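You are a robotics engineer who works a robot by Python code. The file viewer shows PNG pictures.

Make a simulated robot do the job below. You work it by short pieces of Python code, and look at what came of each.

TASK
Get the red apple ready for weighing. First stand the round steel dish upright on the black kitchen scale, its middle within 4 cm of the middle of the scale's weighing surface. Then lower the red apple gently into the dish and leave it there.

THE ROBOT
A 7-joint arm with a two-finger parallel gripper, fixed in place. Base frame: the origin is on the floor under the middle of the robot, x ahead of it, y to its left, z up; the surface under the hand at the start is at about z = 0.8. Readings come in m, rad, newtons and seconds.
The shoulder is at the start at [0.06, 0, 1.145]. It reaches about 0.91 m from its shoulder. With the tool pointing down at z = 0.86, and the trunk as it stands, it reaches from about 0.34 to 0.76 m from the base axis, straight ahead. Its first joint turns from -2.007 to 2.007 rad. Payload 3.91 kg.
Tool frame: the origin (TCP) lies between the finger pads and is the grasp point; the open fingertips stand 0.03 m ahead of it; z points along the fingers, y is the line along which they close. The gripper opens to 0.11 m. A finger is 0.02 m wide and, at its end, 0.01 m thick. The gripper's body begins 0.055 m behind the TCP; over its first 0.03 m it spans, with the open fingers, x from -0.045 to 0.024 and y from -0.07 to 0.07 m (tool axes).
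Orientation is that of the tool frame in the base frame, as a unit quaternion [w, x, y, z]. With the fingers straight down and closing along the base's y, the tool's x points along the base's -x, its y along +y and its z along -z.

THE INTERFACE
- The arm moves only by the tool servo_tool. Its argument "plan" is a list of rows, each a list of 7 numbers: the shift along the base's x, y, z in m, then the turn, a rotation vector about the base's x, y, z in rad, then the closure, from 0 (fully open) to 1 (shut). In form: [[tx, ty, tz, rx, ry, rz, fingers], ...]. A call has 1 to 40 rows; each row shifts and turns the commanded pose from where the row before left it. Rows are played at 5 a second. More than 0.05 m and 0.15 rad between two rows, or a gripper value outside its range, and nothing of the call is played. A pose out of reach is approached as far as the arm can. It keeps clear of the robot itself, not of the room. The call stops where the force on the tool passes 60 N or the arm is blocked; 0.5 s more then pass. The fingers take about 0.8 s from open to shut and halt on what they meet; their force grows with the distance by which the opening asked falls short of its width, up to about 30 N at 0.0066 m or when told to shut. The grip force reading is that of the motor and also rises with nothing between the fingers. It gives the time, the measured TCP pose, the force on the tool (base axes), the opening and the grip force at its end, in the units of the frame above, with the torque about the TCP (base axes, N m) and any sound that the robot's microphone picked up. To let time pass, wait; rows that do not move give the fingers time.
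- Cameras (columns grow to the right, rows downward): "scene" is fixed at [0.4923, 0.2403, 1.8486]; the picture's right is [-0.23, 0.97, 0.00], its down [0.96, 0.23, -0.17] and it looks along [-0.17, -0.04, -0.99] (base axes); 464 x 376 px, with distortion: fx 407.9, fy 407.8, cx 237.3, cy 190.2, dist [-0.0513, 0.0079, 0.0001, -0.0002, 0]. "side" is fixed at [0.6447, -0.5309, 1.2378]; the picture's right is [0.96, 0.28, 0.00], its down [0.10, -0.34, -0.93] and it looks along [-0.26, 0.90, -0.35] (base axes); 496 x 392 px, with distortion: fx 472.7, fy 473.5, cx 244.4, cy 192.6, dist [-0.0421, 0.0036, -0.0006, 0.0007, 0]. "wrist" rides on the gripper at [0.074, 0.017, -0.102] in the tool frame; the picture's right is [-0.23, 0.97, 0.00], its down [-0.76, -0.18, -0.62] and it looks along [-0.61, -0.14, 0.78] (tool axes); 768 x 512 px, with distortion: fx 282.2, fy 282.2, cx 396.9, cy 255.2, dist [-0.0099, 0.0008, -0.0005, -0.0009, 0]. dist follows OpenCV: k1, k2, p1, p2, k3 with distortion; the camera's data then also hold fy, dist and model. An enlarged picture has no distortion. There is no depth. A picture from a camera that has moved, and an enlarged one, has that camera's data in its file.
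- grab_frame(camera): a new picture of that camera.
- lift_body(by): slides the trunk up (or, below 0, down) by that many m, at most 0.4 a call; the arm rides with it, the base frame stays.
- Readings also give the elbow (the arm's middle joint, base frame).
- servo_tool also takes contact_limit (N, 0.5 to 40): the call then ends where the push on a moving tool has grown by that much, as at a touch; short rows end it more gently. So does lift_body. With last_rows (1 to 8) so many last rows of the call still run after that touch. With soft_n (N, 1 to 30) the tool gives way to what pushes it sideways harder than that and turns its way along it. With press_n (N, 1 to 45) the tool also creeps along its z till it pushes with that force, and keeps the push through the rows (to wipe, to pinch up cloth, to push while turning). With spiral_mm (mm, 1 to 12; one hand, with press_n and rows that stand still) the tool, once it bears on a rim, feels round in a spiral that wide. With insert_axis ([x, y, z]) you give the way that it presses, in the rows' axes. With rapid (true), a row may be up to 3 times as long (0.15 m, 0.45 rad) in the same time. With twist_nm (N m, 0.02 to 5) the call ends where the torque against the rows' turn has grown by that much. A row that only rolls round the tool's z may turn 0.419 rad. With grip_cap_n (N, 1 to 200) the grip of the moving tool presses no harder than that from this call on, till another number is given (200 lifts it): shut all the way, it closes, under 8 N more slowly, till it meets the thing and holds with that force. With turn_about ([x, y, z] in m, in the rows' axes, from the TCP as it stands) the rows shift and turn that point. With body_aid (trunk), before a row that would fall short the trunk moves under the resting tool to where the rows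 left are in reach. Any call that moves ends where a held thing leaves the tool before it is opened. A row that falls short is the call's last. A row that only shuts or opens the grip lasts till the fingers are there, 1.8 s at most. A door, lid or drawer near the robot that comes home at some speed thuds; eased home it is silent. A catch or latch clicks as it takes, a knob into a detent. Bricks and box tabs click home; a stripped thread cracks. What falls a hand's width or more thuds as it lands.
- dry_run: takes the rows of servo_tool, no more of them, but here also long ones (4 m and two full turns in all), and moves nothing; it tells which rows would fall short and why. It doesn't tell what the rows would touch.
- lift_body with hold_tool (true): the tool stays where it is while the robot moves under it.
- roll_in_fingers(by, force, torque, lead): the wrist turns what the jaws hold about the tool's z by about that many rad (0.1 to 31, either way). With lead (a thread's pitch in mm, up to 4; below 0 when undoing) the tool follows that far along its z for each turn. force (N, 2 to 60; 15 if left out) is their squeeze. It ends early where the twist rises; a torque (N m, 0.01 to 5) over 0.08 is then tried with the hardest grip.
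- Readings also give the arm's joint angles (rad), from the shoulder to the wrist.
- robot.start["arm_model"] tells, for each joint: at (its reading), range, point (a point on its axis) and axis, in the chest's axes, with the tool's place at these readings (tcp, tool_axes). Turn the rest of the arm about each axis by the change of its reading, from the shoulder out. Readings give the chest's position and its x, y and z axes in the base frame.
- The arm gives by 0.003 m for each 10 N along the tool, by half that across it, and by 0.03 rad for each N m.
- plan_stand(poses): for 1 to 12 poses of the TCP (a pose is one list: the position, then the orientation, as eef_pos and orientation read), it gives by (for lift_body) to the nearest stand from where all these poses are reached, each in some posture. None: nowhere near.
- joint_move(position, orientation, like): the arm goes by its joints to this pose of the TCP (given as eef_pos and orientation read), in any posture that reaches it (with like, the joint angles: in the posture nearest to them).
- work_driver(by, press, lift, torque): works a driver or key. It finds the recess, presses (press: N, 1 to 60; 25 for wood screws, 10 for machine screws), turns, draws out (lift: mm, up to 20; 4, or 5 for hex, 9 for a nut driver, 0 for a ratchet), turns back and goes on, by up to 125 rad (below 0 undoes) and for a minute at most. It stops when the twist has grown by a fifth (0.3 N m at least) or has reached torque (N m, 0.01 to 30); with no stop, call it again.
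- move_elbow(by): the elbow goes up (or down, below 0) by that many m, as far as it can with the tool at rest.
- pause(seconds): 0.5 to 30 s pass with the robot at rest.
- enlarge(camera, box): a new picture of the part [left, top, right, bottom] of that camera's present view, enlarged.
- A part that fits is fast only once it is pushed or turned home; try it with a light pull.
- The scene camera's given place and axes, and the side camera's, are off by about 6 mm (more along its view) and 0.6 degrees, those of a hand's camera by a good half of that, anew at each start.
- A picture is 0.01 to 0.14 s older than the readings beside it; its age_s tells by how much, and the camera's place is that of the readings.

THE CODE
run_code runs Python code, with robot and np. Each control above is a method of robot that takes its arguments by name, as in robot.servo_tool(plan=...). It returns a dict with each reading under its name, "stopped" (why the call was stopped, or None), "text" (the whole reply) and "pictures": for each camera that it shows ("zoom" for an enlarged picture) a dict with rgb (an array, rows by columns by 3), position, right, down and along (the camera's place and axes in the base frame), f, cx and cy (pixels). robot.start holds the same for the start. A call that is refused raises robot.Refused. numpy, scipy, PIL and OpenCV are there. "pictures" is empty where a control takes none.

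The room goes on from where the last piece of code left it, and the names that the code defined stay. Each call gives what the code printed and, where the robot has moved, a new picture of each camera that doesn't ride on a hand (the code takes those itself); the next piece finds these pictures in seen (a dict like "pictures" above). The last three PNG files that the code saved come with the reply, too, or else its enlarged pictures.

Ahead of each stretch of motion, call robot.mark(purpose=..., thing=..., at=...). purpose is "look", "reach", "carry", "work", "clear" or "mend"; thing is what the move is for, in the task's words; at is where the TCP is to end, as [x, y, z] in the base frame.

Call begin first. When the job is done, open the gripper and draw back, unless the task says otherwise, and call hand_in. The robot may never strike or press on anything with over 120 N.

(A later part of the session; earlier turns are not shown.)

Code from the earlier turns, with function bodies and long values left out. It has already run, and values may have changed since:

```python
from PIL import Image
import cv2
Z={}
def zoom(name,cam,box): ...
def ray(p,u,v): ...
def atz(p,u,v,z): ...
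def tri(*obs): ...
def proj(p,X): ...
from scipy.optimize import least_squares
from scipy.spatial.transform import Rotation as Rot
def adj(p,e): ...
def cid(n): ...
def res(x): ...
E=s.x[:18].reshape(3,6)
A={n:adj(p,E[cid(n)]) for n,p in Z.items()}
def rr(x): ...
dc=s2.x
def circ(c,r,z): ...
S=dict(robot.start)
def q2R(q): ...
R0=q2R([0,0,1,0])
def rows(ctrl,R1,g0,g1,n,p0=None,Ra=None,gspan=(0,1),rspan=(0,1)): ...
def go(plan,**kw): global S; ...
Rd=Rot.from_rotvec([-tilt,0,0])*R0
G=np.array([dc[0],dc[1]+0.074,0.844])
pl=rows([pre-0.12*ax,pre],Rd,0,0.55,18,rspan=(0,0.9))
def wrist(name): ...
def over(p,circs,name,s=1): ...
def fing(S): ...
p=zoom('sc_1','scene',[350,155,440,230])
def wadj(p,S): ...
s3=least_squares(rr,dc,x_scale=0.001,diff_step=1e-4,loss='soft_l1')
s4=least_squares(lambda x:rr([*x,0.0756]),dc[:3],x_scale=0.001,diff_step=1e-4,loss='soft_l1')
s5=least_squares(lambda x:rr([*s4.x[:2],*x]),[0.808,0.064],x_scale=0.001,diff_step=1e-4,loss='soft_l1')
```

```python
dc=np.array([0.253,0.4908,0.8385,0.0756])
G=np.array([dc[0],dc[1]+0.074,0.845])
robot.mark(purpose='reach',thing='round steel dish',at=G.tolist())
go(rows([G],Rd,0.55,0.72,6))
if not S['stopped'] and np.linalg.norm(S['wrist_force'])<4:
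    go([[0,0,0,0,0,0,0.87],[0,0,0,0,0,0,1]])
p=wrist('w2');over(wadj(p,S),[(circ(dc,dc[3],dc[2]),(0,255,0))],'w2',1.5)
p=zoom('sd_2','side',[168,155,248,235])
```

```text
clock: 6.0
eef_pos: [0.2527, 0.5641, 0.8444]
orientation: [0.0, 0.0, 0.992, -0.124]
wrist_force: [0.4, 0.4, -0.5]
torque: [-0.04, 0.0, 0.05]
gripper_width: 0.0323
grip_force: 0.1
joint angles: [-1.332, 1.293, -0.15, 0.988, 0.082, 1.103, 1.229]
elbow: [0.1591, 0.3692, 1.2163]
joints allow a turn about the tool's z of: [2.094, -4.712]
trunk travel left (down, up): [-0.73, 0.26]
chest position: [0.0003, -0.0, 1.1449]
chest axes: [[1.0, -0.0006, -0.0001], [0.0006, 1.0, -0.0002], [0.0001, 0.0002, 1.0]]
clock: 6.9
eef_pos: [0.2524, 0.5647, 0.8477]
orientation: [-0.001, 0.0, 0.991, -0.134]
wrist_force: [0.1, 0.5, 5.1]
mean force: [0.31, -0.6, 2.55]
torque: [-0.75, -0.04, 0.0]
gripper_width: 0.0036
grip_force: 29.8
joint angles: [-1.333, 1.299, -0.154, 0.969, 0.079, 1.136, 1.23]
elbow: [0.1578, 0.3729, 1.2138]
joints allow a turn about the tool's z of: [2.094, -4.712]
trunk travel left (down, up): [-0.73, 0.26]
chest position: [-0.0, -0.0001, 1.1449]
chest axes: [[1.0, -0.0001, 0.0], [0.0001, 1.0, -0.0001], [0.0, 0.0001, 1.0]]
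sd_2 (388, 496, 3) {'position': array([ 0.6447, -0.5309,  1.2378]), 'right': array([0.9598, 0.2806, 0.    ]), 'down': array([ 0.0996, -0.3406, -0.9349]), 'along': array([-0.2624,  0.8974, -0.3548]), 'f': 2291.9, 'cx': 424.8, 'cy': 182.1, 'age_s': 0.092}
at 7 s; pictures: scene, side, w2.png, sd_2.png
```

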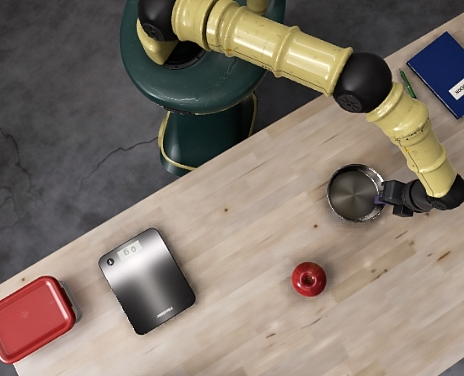

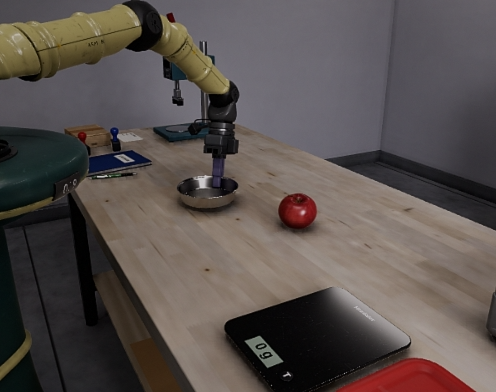

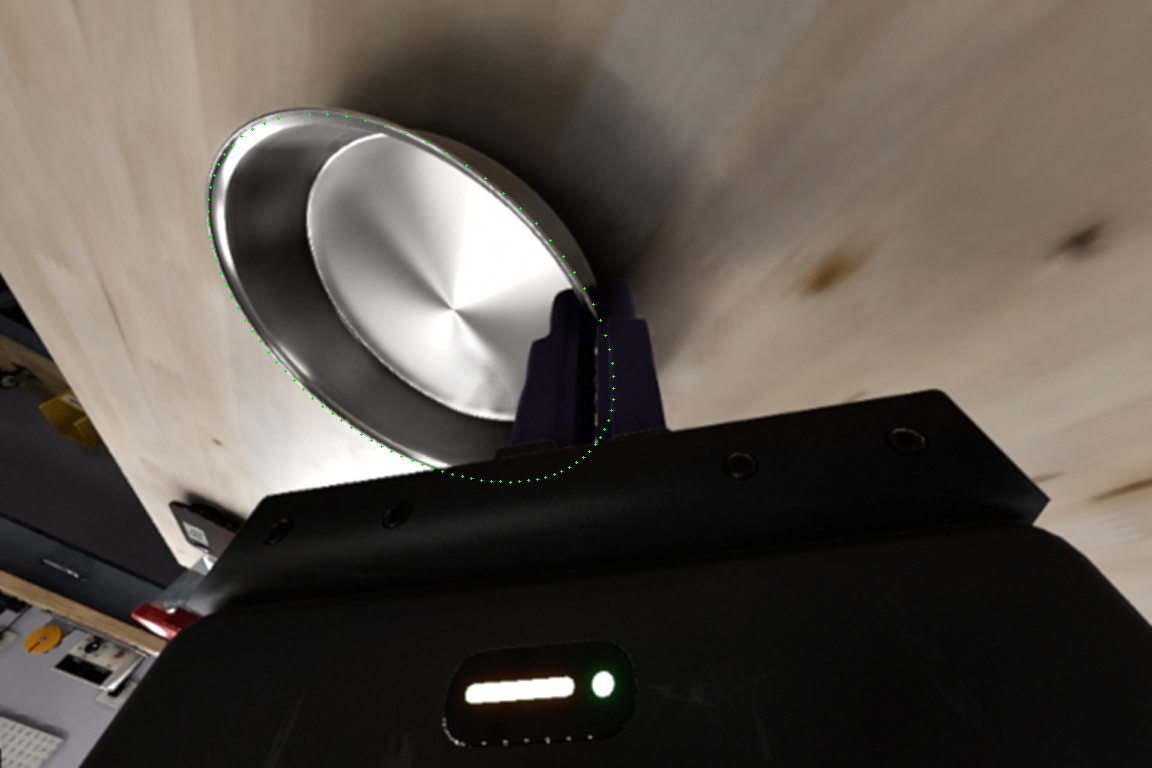

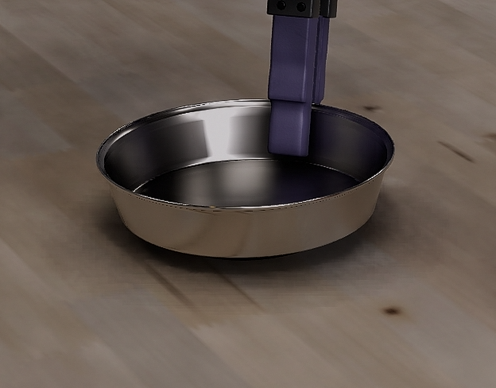

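```python
Rd2=Rot.from_rotvec([-np.radians(17.5),0,0])*R0
tgt=np.array([0.591,0.041])
Pl=np.array([tgt[0],tgt[1]+0.075,0.863])
robot.mark(purpose='carry',thing='round steel dish',at=Pl.tolist())
p0=np.array(S['eef_pos'])
go(rows([p0+[0,0,0.12],(p0+Pl)/2+[0,0,0.13],Pl+[0,0,0.12],Pl+[0,0,0.035]],Rd2,1,1,26,rspan=(0,0.1)))
p=zoom('w3','wrist',[110,50,470,320]);
p=zoom('sd_3','side',[215,200,425,392])
```

```text
clock: 12.7
eef_pos: [0.5911, 0.1158, 0.8937]
orientation: [0.001, 0.001, 0.99, -0.139]
wrist_force: [0.0, -0.4, -3.3]
torque: [0.23, 0.01, -0.01]
gripper_width: 0.0023
grip_force: 30.2
joint angles: [-0.469, 1.012, -0.251, 1.524, -0.079, 0.709, 0.387]
elbow: [0.3755, 0.1491, 1.3207]
joints allow a turn about the tool's z of: [3.491, -4.014]
trunk travel left (down, up): [-0.73, 0.26]
chest position: [0.0007, -0.0004, 1.1442]
chest axes: [[1.0, 0.0, -0.0005], [0.0, 1.0, 0.0], [0.0005, 0.0, 1.0]]
w3 (512, 768, 3) {'position': array([0.5181, 0.1604, 0.9885]), 'right': array([ 0.2266,  0.9362, -0.2687]), 'down': array([0.7615, 0.0017, 0.6481]), 'along': array([ 0.6072, -0.3515, -0.7126]), 'f': 529.8, 'cx': 586.6, 'cy': 388.9, 'age_s': 0.069}
sd_3 (388, 496, 3) {'position': array([ 0.6447, -0.5309,  1.2378]), 'right': array([0.9598, 0.2806, 0.    ]), 'down': array([ 0.0996, -0.3406, -0.9349]), 'along': array([-0.2624,  0.8974, -0.3548]), 'f': 942.4, 'cx': 95.0, 'cy': -14.8, 'age_s': 0.089}
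at 13 s; pictures: scene, side, w3.png, sd_3.png
```

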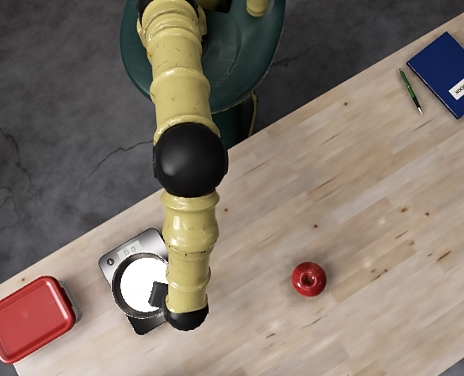

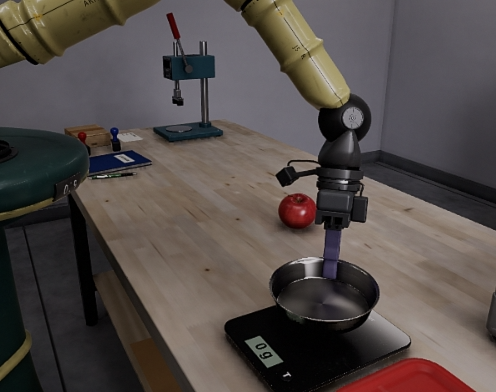

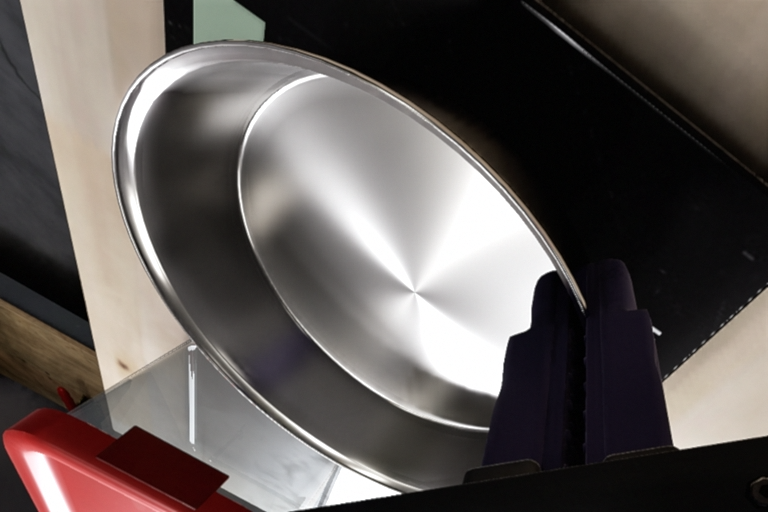

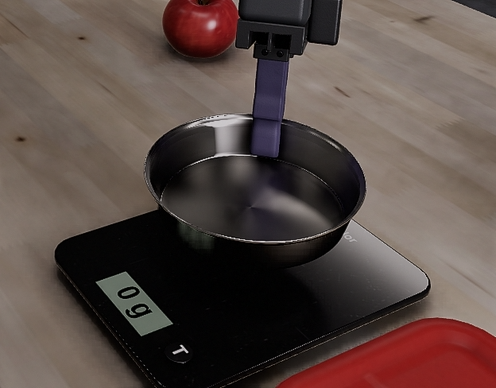

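```python
A['w3']=wadj(Z['w3'],S);A['sd_3']=adj(Z['sd_3'],E[1])
rim={'w3':[(111,155),(127,92),(170,53),(228,40),(300,52),(400,95),(500,178),(560,257),(128,235),(190,338),(260,410),(335,461),(400,490)],
'sd_3':[(144,172),(236,114),(366,185),(262,243),(180,126),(320,133)]}
def circ3(x,r=0.0756,dz=0,n=3000):
    th=np.linspace(0,2*np.pi,n)
    return Rot.from_rotvec([x[3],x[4],0]).apply(np.c_[r*np.cos(th),r*np.sin(th),th*0+dz])+x[:3]
def r3(x,names):
    r=[];C=circ3(x)
    for n in names:
        uv=proj(A[n],C)
        for q in rim[n]:r.append(np.min(np.linalg.norm(uv-q,axis=1)))
    r+=list(proj(A['w3'],circ3(x,0,-0.0305,1))[0]-(415,292))
    return r
for names in(['w3'],['w3','sd_3']):
    s=least_squares(r3,[0.591,0.041,0.885,0.03,0.01],args=(names,),x_scale=[.001]*3+[.01]*2,loss='soft_l1');print(s.x,np.degrees(s.x[3:]),s.fun)
over(A['w3'],[(circ3(s.x,n=90),(0,255,0)),(circ3(s.x,.064,-.0305,90),(255,0,0))],'w3')
over(A['sd_3'],[(circ3(s.x,n=90),(0,255,0)),(circ3(s.x,.064,-.0305,90),(255,0,0))],'sd_3',2)
```

```text
[ 0.5909  0.0426  0.8875  0.0446 -0.0004] [ 2.553  -0.0217] [ 0.2106  0.512   0.2015  0.5447  0.9174  1.5557  0.3547  0.7291  0.2734
  0.1888  0.5337  0.3321  0.9454 -0.1717 -1.9376]
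[ 0.5908  0.0414  0.8864  0.0371 -0.0037] [ 2.1247 -0.21  ] [ 0.5937  0.1774  0.2346  0.4124  1.4505  0.8192  0.2688  0.3243  0.1797
  0.5114  0.3775  0.071   0.1519  0.0713  0.4273  1.0427  3.1749  0.3766
  1.4852 -1.9577 -3.2407]
at 13 s; pictures: w3.png, sd_3.png
```

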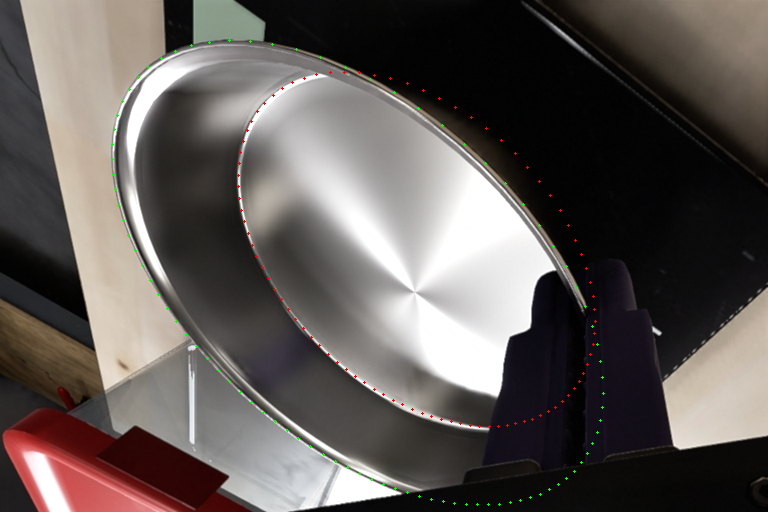

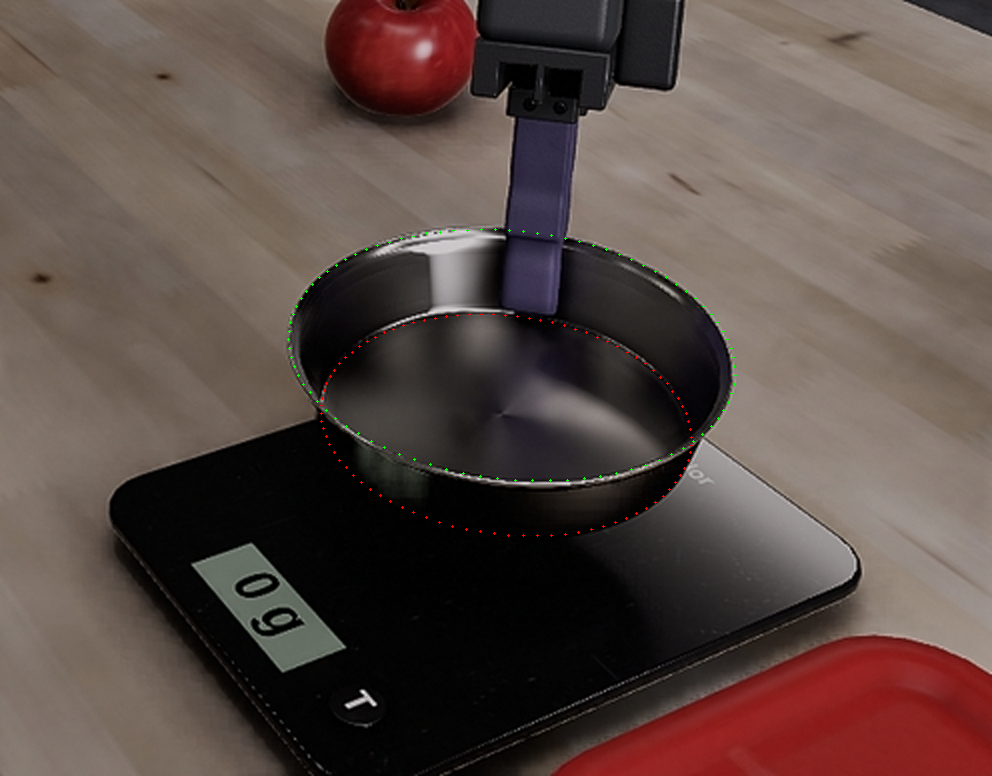

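```python
robot.mark(purpose='carry',thing='round steel dish',at=[0.591,0.116,0.860])
plan=[[0,0,-0.005,-0.01,0,0,1]]*4+[[0,0,-0.004,0,0,0,1],[0,0,-0.003,0,0,0,1]]+[[0,0,-0.002,0,0,0,1]]*7
go(plan,contact_limit=3)
p=zoom('sd_4','side',[215,200,425,392])
```

```text
clock: 15.4
eef_pos: [0.592, 0.1153, 0.8627]
orientation: [0.001, -0.001, 0.987, -0.162]
wrist_force: [0.5, 0.1, -1.1]
torque: [0.0, 0.06, 0.03]
gripper_width: 0.0023
grip_force: 30.4
joint angles: [-0.501, 1.091, -0.279, 1.491, -0.093, 0.689, 0.429]
elbow: [0.3845, 0.1651, 1.2898]
joints allow a turn about the tool's z of: [3.316, -4.189]
trunk travel left (down, up): [-0.729, 0.261]
chest position: [0.0006, -0.0003, 1.1441]
chest axes: [[1.0, 0.0001, -0.0004], [-0.0001, 1.0, -0.0001], [0.0004, 0.0001, 1.0]]
stopped in row 11: the force on the tool changed by as much as was asked; the commanded pose now lies on the row's line, as far along as the tool got
sd_4 (388, 496, 3) {'position': array([ 0.6447, -0.5309,  1.2378]), 'right': array([0.9598, 0.2806, 0.    ]), 'down': array([ 0.0996, -0.3406, -0.9349]), 'along': array([-0.2624,  0.8974, -0.3548]), 'f': 942.4, 'cx': 95.0, 'cy': -14.8, 'age_s': 0.071}
at 15 s; pictures: scene, side, sd_4.png
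```

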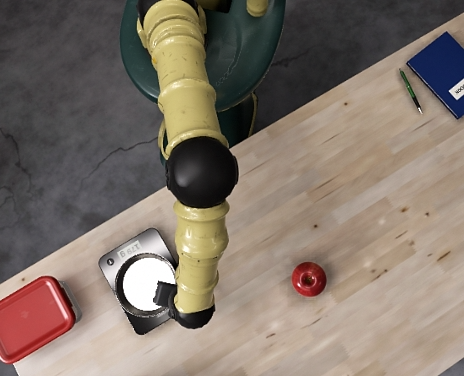

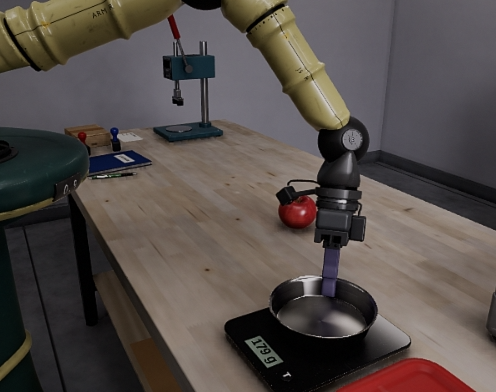

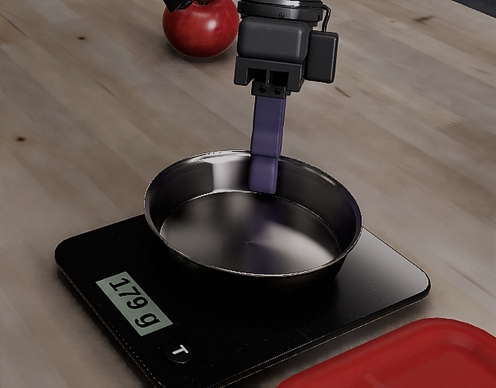

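```python
def triA(*obs):
    M_=np.zeros((3,3));b=np.zeros(3)
    for n,u,v in obs:
        o,d=ray(A[n],u,v);M=np.eye(3)-np.outer(d,d);M_+=M;b+=M@o
    return np.linalg.solve(M_,b)
ap=triA(('sc_apple',226,190),('sd_apple',244,195),('w_apple',372,265));print(ap)
ax=q2R(S['orientation']).apply([0,0,1]);p0=np.array(S['eef_pos'])
robot.mark(purpose='clear',thing='round steel dish',at=(p0-0.05*ax).tolist())
go([[0,0,0,0,0,0,0.8]])
Ga=np.array([ap[0]+0.001,ap[1]-0.003,0.845])
robot.mark(purpose='reach',thing='red apple',at=Ga.tolist())
p0=np.array(S['eef_pos'])
go(rows([p0-0.11*ax,(p0+Ga)/2+[0,0,0.14],Ga+[0,0,0.16],Ga+[0,0,0.08]],R0,0.8,0,17,gspan=(0.15,0.8),rspan=(0.12,0.85)))
p=zoom('w5','wrist',[250,50,550,300]);A['w5']=wadj(p,S)
p=zoom('sd_5','side',[215,200,425,392])
p=zoom('sc_5','scene',[82,220,212,340])
```

```text
[0.4863 0.4252 0.8289]
clock: 16.0
eef_pos: [0.5914, 0.1164, 0.8627]
orientation: [0.002, 0.0, 0.987, -0.158]
wrist_force: [1.0, -0.4, 0.0]
mean force: [0.18, -0.42, -0.27]
torque: [0.03, -0.01, 0.0]
gripper_width: 0.0216
grip_force: 0.1
joint angles: [-0.494, 1.087, -0.274, 1.494, -0.089, 0.688, 0.422]
elbow: [0.3836, 0.1624, 1.2934]
joints allow a turn about the tool's z of: [3.316, -4.189]
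trunk travel left (down, up): [-0.729, 0.261]
chest position: [0.0004, -0.0003, 1.1442]
chest axes: [[1.0, 0.0001, -0.0002], [-0.0001, 1.0, -0.0001], [0.0002, 0.0001, 1.0]]
clock: 19.8
eef_pos: [0.487, 0.4213, 0.9243]
orientation: [-0.002, -0.001, 1.0, -0.002]
wrist_force: [-0.3, -0.1, -0.2]
torque: [-0.01, -0.02, 0.02]
gripper_width: 0.109
grip_force: 0.1
joint angles: [-0.833, 1.016, -0.096, 1.316, 0.112, 0.82, 0.703]
elbow: [0.299, 0.2564, 1.3177]
joints allow a turn about the tool's z of: [2.793, -4.363]
trunk travel left (down, up): [-0.729, 0.261]
chest position: [0.0004, -0.0003, 1.1442]
chest axes: [[1.0, 0.0001, -0.0002], [-0.0001, 1.0, -0.0002], [0.0002, 0.0002, 1.0]]
w5 (512, 768, 3) {'position': array([0.4126, 0.4392, 1.0275]), 'right': array([ 0.2269,  0.9739, -0.0063]), 'down': array([ 0.7644, -0.174 ,  0.6209]), 'along': array([ 0.6036, -0.1457, -0.784 ]), 'f': 573.8, 'cx': 376.8, 'cy': 420.3, 'age_s': 0.065}
sd_5 (388, 496, 3) {'position': array([ 0.6447, -0.5309,  1.2378]), 'right': array([0.9598, 0.2806, 0.    ]), 'down': array([ 0.0996, -0.3406, -0.9349]), 'along': array([-0.2624,  0.8974, -0.3548]), 'f': 942.4, 'cx': 95.0, 'cy': -14.8, 'age_s': 0.085}
sc_5 (380, 464, 3) {'position': array([0.4923, 0.2403, 1.8486]), 'right': array([-0.231,  0.973,  0.   ]), 'down': array([ 0.9587,  0.2276, -0.1708]), 'along': array([-0.1662, -0.0394, -0.9853]), 'f': 1270.4, 'cx': 516.5, 'cy': -93.1, 'age_s': 0.092}
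at 20 s; pictures: scene, side, w5.png, sd_5.png, sc_5.png
```

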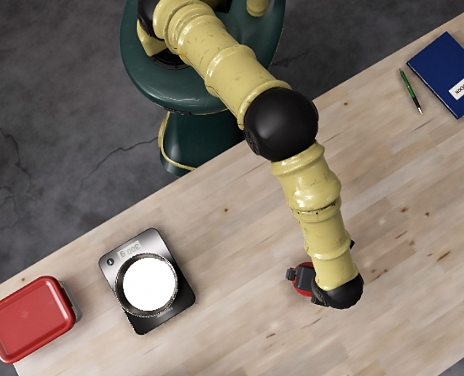

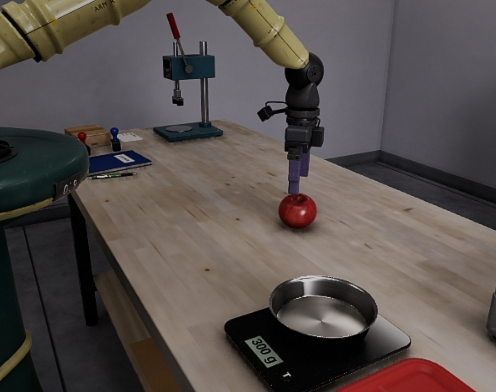

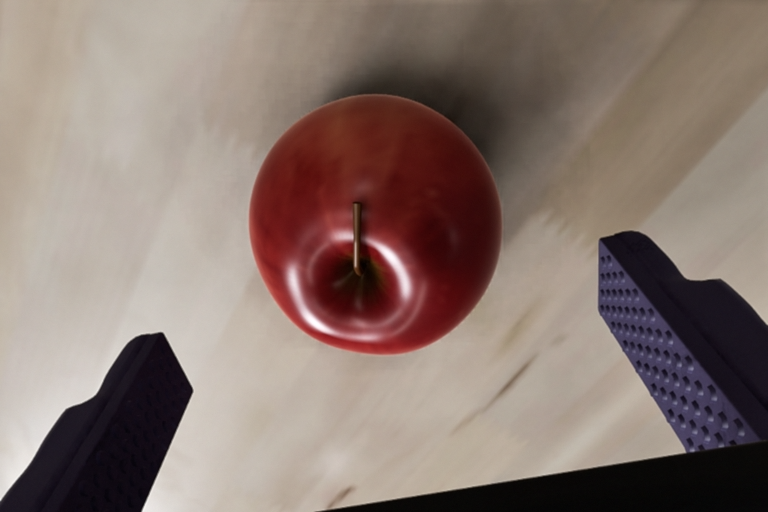

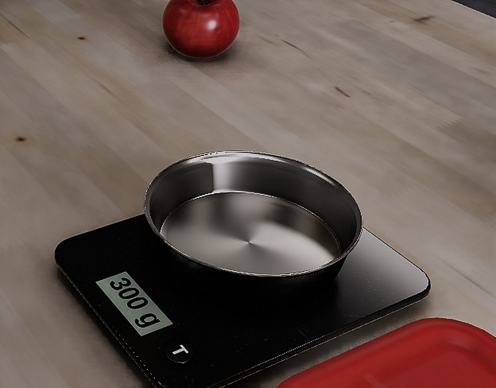

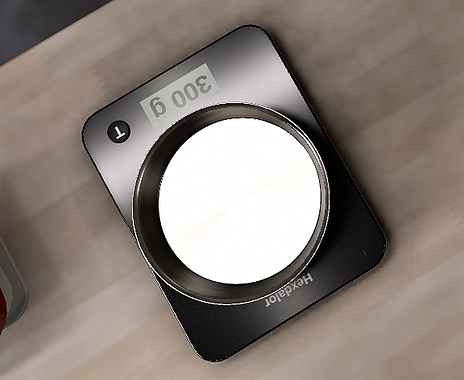

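```python
ol=[(249,220),(375,94),(502,218),(380,354),(287,131),(466,133),(466,315),(289,318)]
ds=np.array([ray(A['w5'],*q)[1] for q in ol]);n_=np.linalg.lstsq(ds,np.ones(len(ds)),rcond=None)[0]
ca=1/np.linalg.norm(n_);n_*=ca;o=A['w5']['position']
for z in(0.828,0.832,0.836):
    t=(z-o[2])/n_[2];print(o+t*n_,t*np.sqrt(1-ca*ca))
print('stem',triA(('w5',357,203),('sd_apple',189,102)),triA(('w5',375,224),('sd_apple',244,195)))
A['sd_5']=adj(Z['sd_5'],E[1]);A['sc_5']=adj(Z['sc_5'],E[0])
print('floor',triA(('sc_5',240,201),('sd_5',249,242)),'rim',atz(A['sc_5'],231,203,0.8565))
```

```text
[0.4877 0.4204 0.828 ] 0.0431252436597109
[0.4863 0.4207 0.832 ] 0.04226269556462063
[0.4848 0.4211 0.836 ] 0.041400147469530364
stem [0.465  0.4207 0.8657] [0.4857 0.4214 0.83  ]
floor [0.5911 0.0443 0.8257] rim [0.5914 0.044  0.8565]
at 20 s; pictures: none, as the robot has not moved
```

```python
Ga=np.array([0.486,0.421,0.846])
robot.mark(purpose='reach',thing='red apple',at=Ga.tolist())
go(rows([Ga],R0,0,0,6))
if not S['stopped'] and np.linalg.norm(S['wrist_force'])<4:
    go([[0,0,0,0,0,0,1]],grip_cap_n=16)
p=wrist('w6');over(p,[],'w6')
p=zoom('sd_6','side',[256,168,340,244])
```

```text
clock: 21.5
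eef_pos: [0.4852, 0.4207, 0.8477]
orientation: [0.001, 0.0, 1.0, 0.002]
wrist_force: [0.5, -0.4, 0.9]
torque: [-0.02, 0.02, -0.01]
gripper_width: 0.109
grip_force: 0.2
joint angles: [-0.824, 1.154, -0.082, 1.297, 0.12, 0.691, 0.696]
elbow: [0.3138, 0.2683, 1.2668]
joints allow a turn about the tool's z of: [2.793, -4.363]
trunk travel left (down, up): [-0.729, 0.261]
chest position: [0.0004, -0.0004, 1.1442]
chest axes: [[1.0, 0.0001, -0.0001], [-0.0001, 1.0, -0.0001], [0.0001, 0.0001, 1.0]]
clock: 22.9
eef_pos: [0.4851, 0.4209, 0.8478]
orientation: [0.001, 0.0, 1.0, 0.002]
wrist_force: [-0.2, -0.5, 1.3]
mean force: [0.27, -0.05, 0.06]
torque: [0.02, 0.03, 0.01]
gripper_width: 0.0835
grip_force: 13.3
joint angles: [-0.824, 1.154, -0.082, 1.297, 0.12, 0.693, 0.696]
elbow: [0.3148, 0.2683, 1.2681]
joints allow a turn about the tool's z of: [2.793, -4.363]
trunk travel left (down, up): [-0.729, 0.261]
chest position: [0.0003, -0.0004, 1.1442]
chest axes: [[1.0, 0.0001, -0.0001], [-0.0001, 1.0, -0.0001], [0.0001, 0.0001, 1.0]]
sd_6 (388, 496, 3) {'position': array([ 0.6447, -0.5309,  1.2378]), 'right': array([0.9598, 0.2806, 0.    ]), 'down': array([ 0.0996, -0.3406, -0.9349]), 'along': array([-0.2624,  0.8974, -0.3548]), 'f': 2410.4, 'cx': -26.1, 'cy': 125.3, 'age_s': 0.083}
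at 23 s; pictures: scene, side, w6.png, sd_6.png
```

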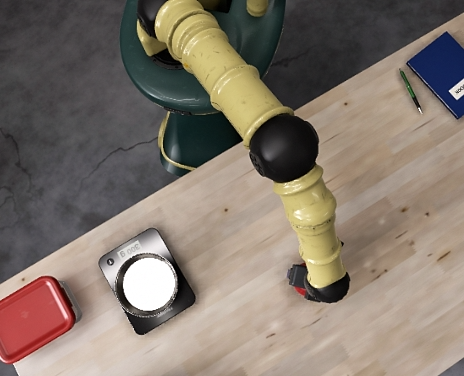

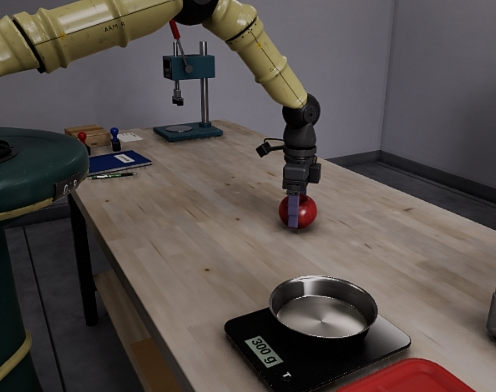

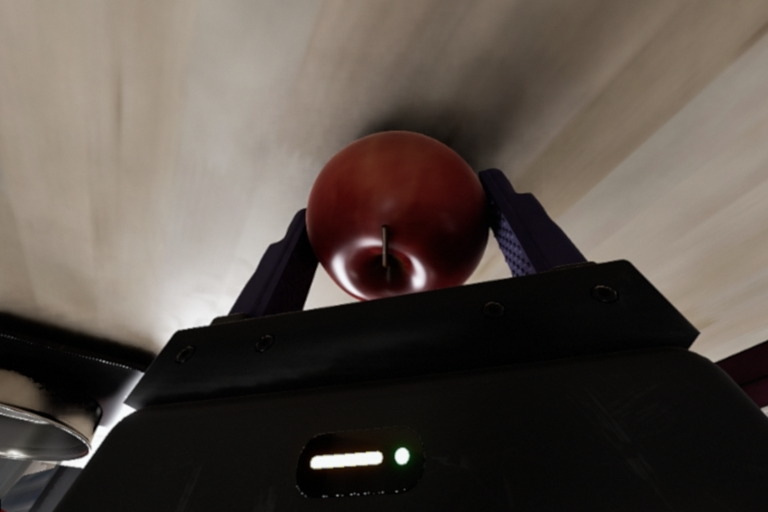

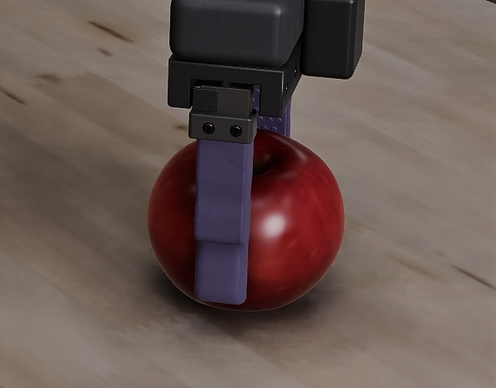

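```python
Pa=np.array([0.5905,0.043,0.877])
robot.mark(purpose='carry',thing='red apple',at=Pa.tolist())
p0=np.array(S['eef_pos'])
go(rows([p0+[0,0,0.11],(p0+Pa)/2+[0,0,0.13],Pa+[0,0,0.125],Pa+[0,0,0.016]],R0,1,1,22))
if not S['stopped'] and S['gripper_width']>0.075:
    go([[0,0,-0.003,0,0,0,1]]*3+[[0,0,-0.002,0,0,0,1]]*7,contact_limit=2.5)
p=zoom('sd_7','side',[215,200,425,392]);p=wrist('w7');over(p,[],'w7')
```

```text
clock: 27.8
eef_pos: [0.5911, 0.0441, 0.8935]
orientation: [0.001, -0.001, 1.0, -0.001]
wrist_force: [-0.7, 0.1, -2.4]
torque: [0.01, 0.04, 0.0]
gripper_width: 0.0831
grip_force: 14.8
joint angles: [-0.108, 0.942, -0.04, 1.644, 0.058, 0.555, 0.035]
elbow: [0.3916, 0.0357, 1.341]
joints allow a turn about the tool's z of: [3.84, -3.84]
trunk travel left (down, up): [-0.729, 0.261]
chest position: [0.0006, -0.0004, 1.1442]
chest axes: [[1.0, 0.0001, -0.0004], [-0.0001, 1.0, -0.0001], [0.0004, 0.0001, 1.0]]
clock: 29.6
eef_pos: [0.5929, 0.0438, 0.8788]
orientation: [0.001, -0.001, 1.0, -0.001]
wrist_force: [0.4, -0.5, -1.6]
torque: [0.02, 0.01, 0.05]
gripper_width: 0.0831
grip_force: 14.4
joint angles: [-0.108, 0.969, -0.038, 1.635, 0.058, 0.536, 0.035]
elbow: [0.3997, 0.0341, 1.3341]
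joints allow a turn about the tool's z of: [3.84, -3.84]
trunk travel left (down, up): [-0.729, 0.261]
chest position: [0.0005, -0.0004, 1.1441]
chest axes: [[1.0, 0.0001, -0.0003], [-0.0001, 1.0, 0.0], [0.0003, 0.0, 1.0]]
stopped in row 7: the force on the tool changed by as much as was asked; the commanded pose now lies on the row's line, as far along as the tool got
sd_7 (388, 496, 3) {'position': array([ 0.6447, -0.5309,  1.2378]), 'right': array([0.9598, 0.2806, 0.    ]), 'down': array([ 0.0996, -0.3406, -0.9349]), 'along': array([-0.2624,  0.8974, -0.3548]), 'f': 942.4, 'cx': 95.0, 'cy': -14.8, 'age_s': 0.086}
at 30 s; pictures: scene, side, sd_7.png, w7.png
```

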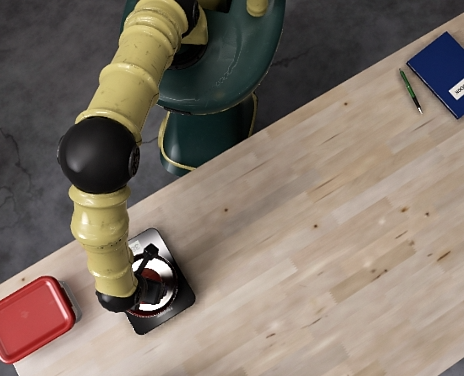

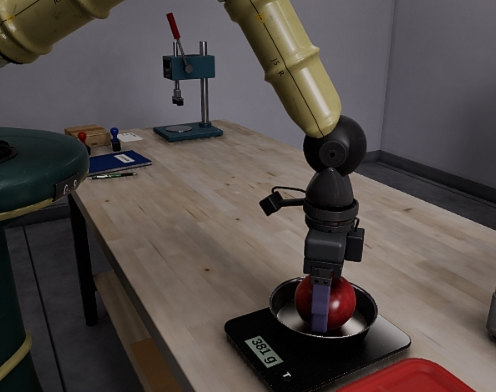

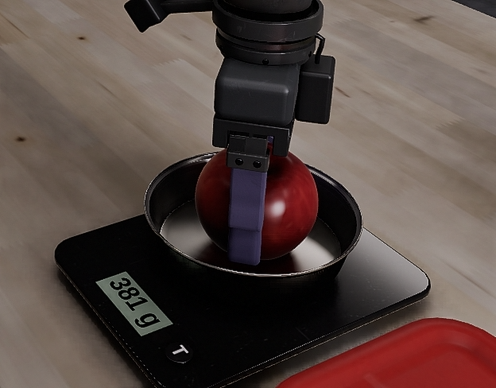

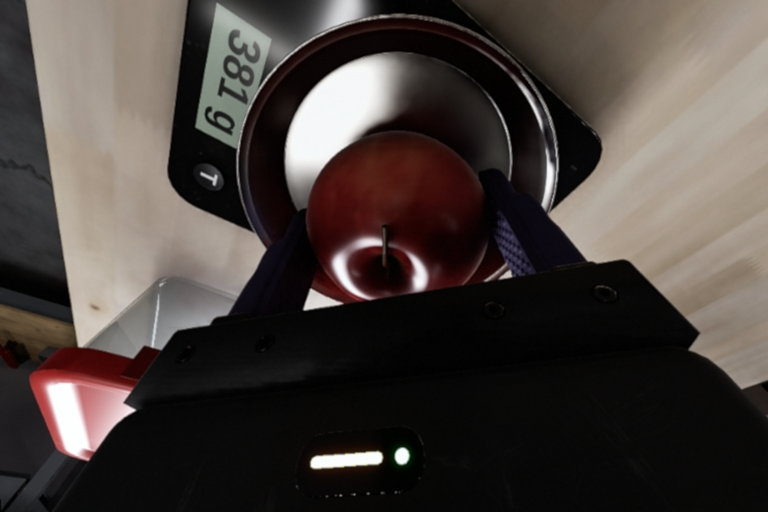

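```python
p0=np.array(S['eef_pos'])
robot.mark(purpose='clear',thing='red apple',at=(p0+[0,0,0.15]).tolist())
go([[0,0,0,0,0,0,0.08]])
if S['gripper_width']>0.095:
    go(rows([p0+[0,0,0.15]],R0,0.08,0,9,gspan=(0.25,0.6)))
p=zoom('sd_8','side',[215,200,425,392]);p=wrist('w8');over(p,[],'w8')
```

```text
clock: 30.4
eef_pos: [0.5925, 0.0438, 0.8792]
orientation: [0.001, -0.001, 1.0, -0.001]
wrist_force: [0.1, 0.1, -0.4]
mean force: [-0.03, 0.02, -0.36]
torque: [0.01, 0.0, -0.01]
gripper_width: 0.1013
grip_force: 0.0
joint angles: [-0.108, 0.969, -0.038, 1.637, 0.058, 0.536, 0.035]
elbow: [0.3992, 0.0354, 1.3347]
joints allow a turn about the tool's z of: [3.84, -3.84]
trunk travel left (down, up): [-0.729, 0.261]
chest position: [0.0004, -0.0004, 1.1442]
chest axes: [[1.0, 0.0001, -0.0002], [-0.0001, 1.0, 0.0], [0.0002, 0.0, 1.0]]
clock: 32.5
eef_pos: [0.5927, 0.0446, 1.0286]
orientation: [0.0, -0.001, 1.0, -0.002]
wrist_force: [0.1, -0.5, 0.0]
torque: [-0.01, 0.01, 0.01]
gripper_width: 0.1102
grip_force: 0.1
joint angles: [-0.119, 0.702, -0.052, 1.613, 0.042, 0.831, 0.047]
elbow: [0.3363, 0.0323, 1.4141]
joints allow a turn about the tool's z of: [3.665, -3.84]
trunk travel left (down, up): [-0.729, 0.261]
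chest position: [0.0003, -0.0004, 1.1442]
chest axes: [[1.0, 0.0001, -0.0001], [-0.0001, 1.0, -0.0001], [0.0001, 0.0001, 1.0]]
sd_8 (388, 496, 3) {'position': array([ 0.6447, -0.5309,  1.2378]), 'right': array([0.9598, 0.2806, 0.    ]), 'down': array([ 0.0996, -0.3406, -0.9349]), 'along': array([-0.2624,  0.8974, -0.3548]), 'f': 942.4, 'cx': 95.0, 'cy': -14.8, 'age_s': 0.078}
at 33 s; pictures: scene, side, sd_8.png, w8.png
```

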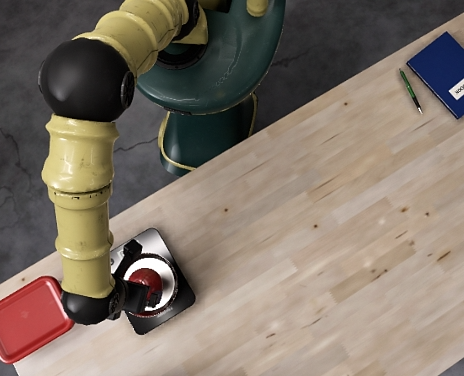

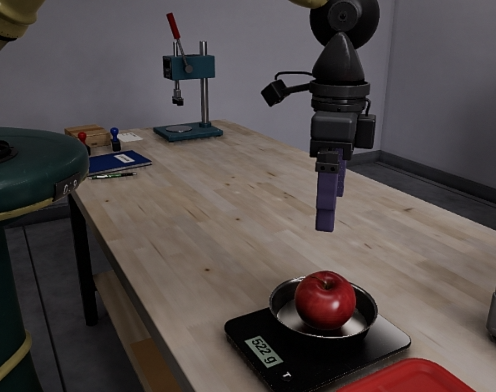

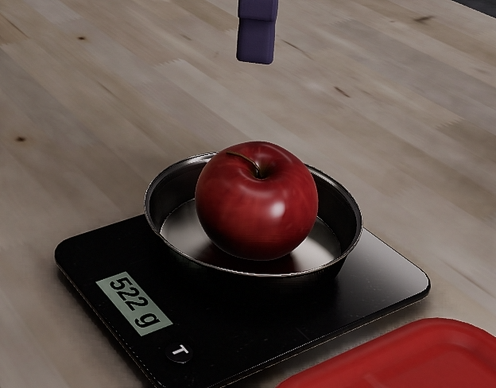

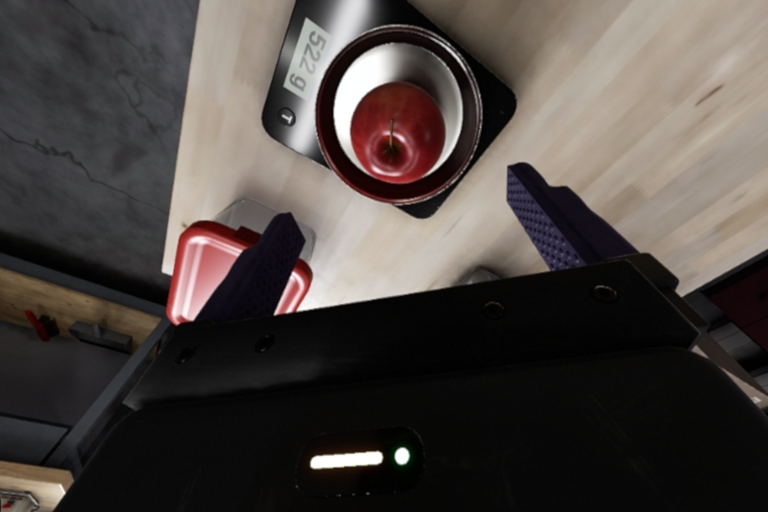

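Request:
hand_in()

```text
Handed in.
```

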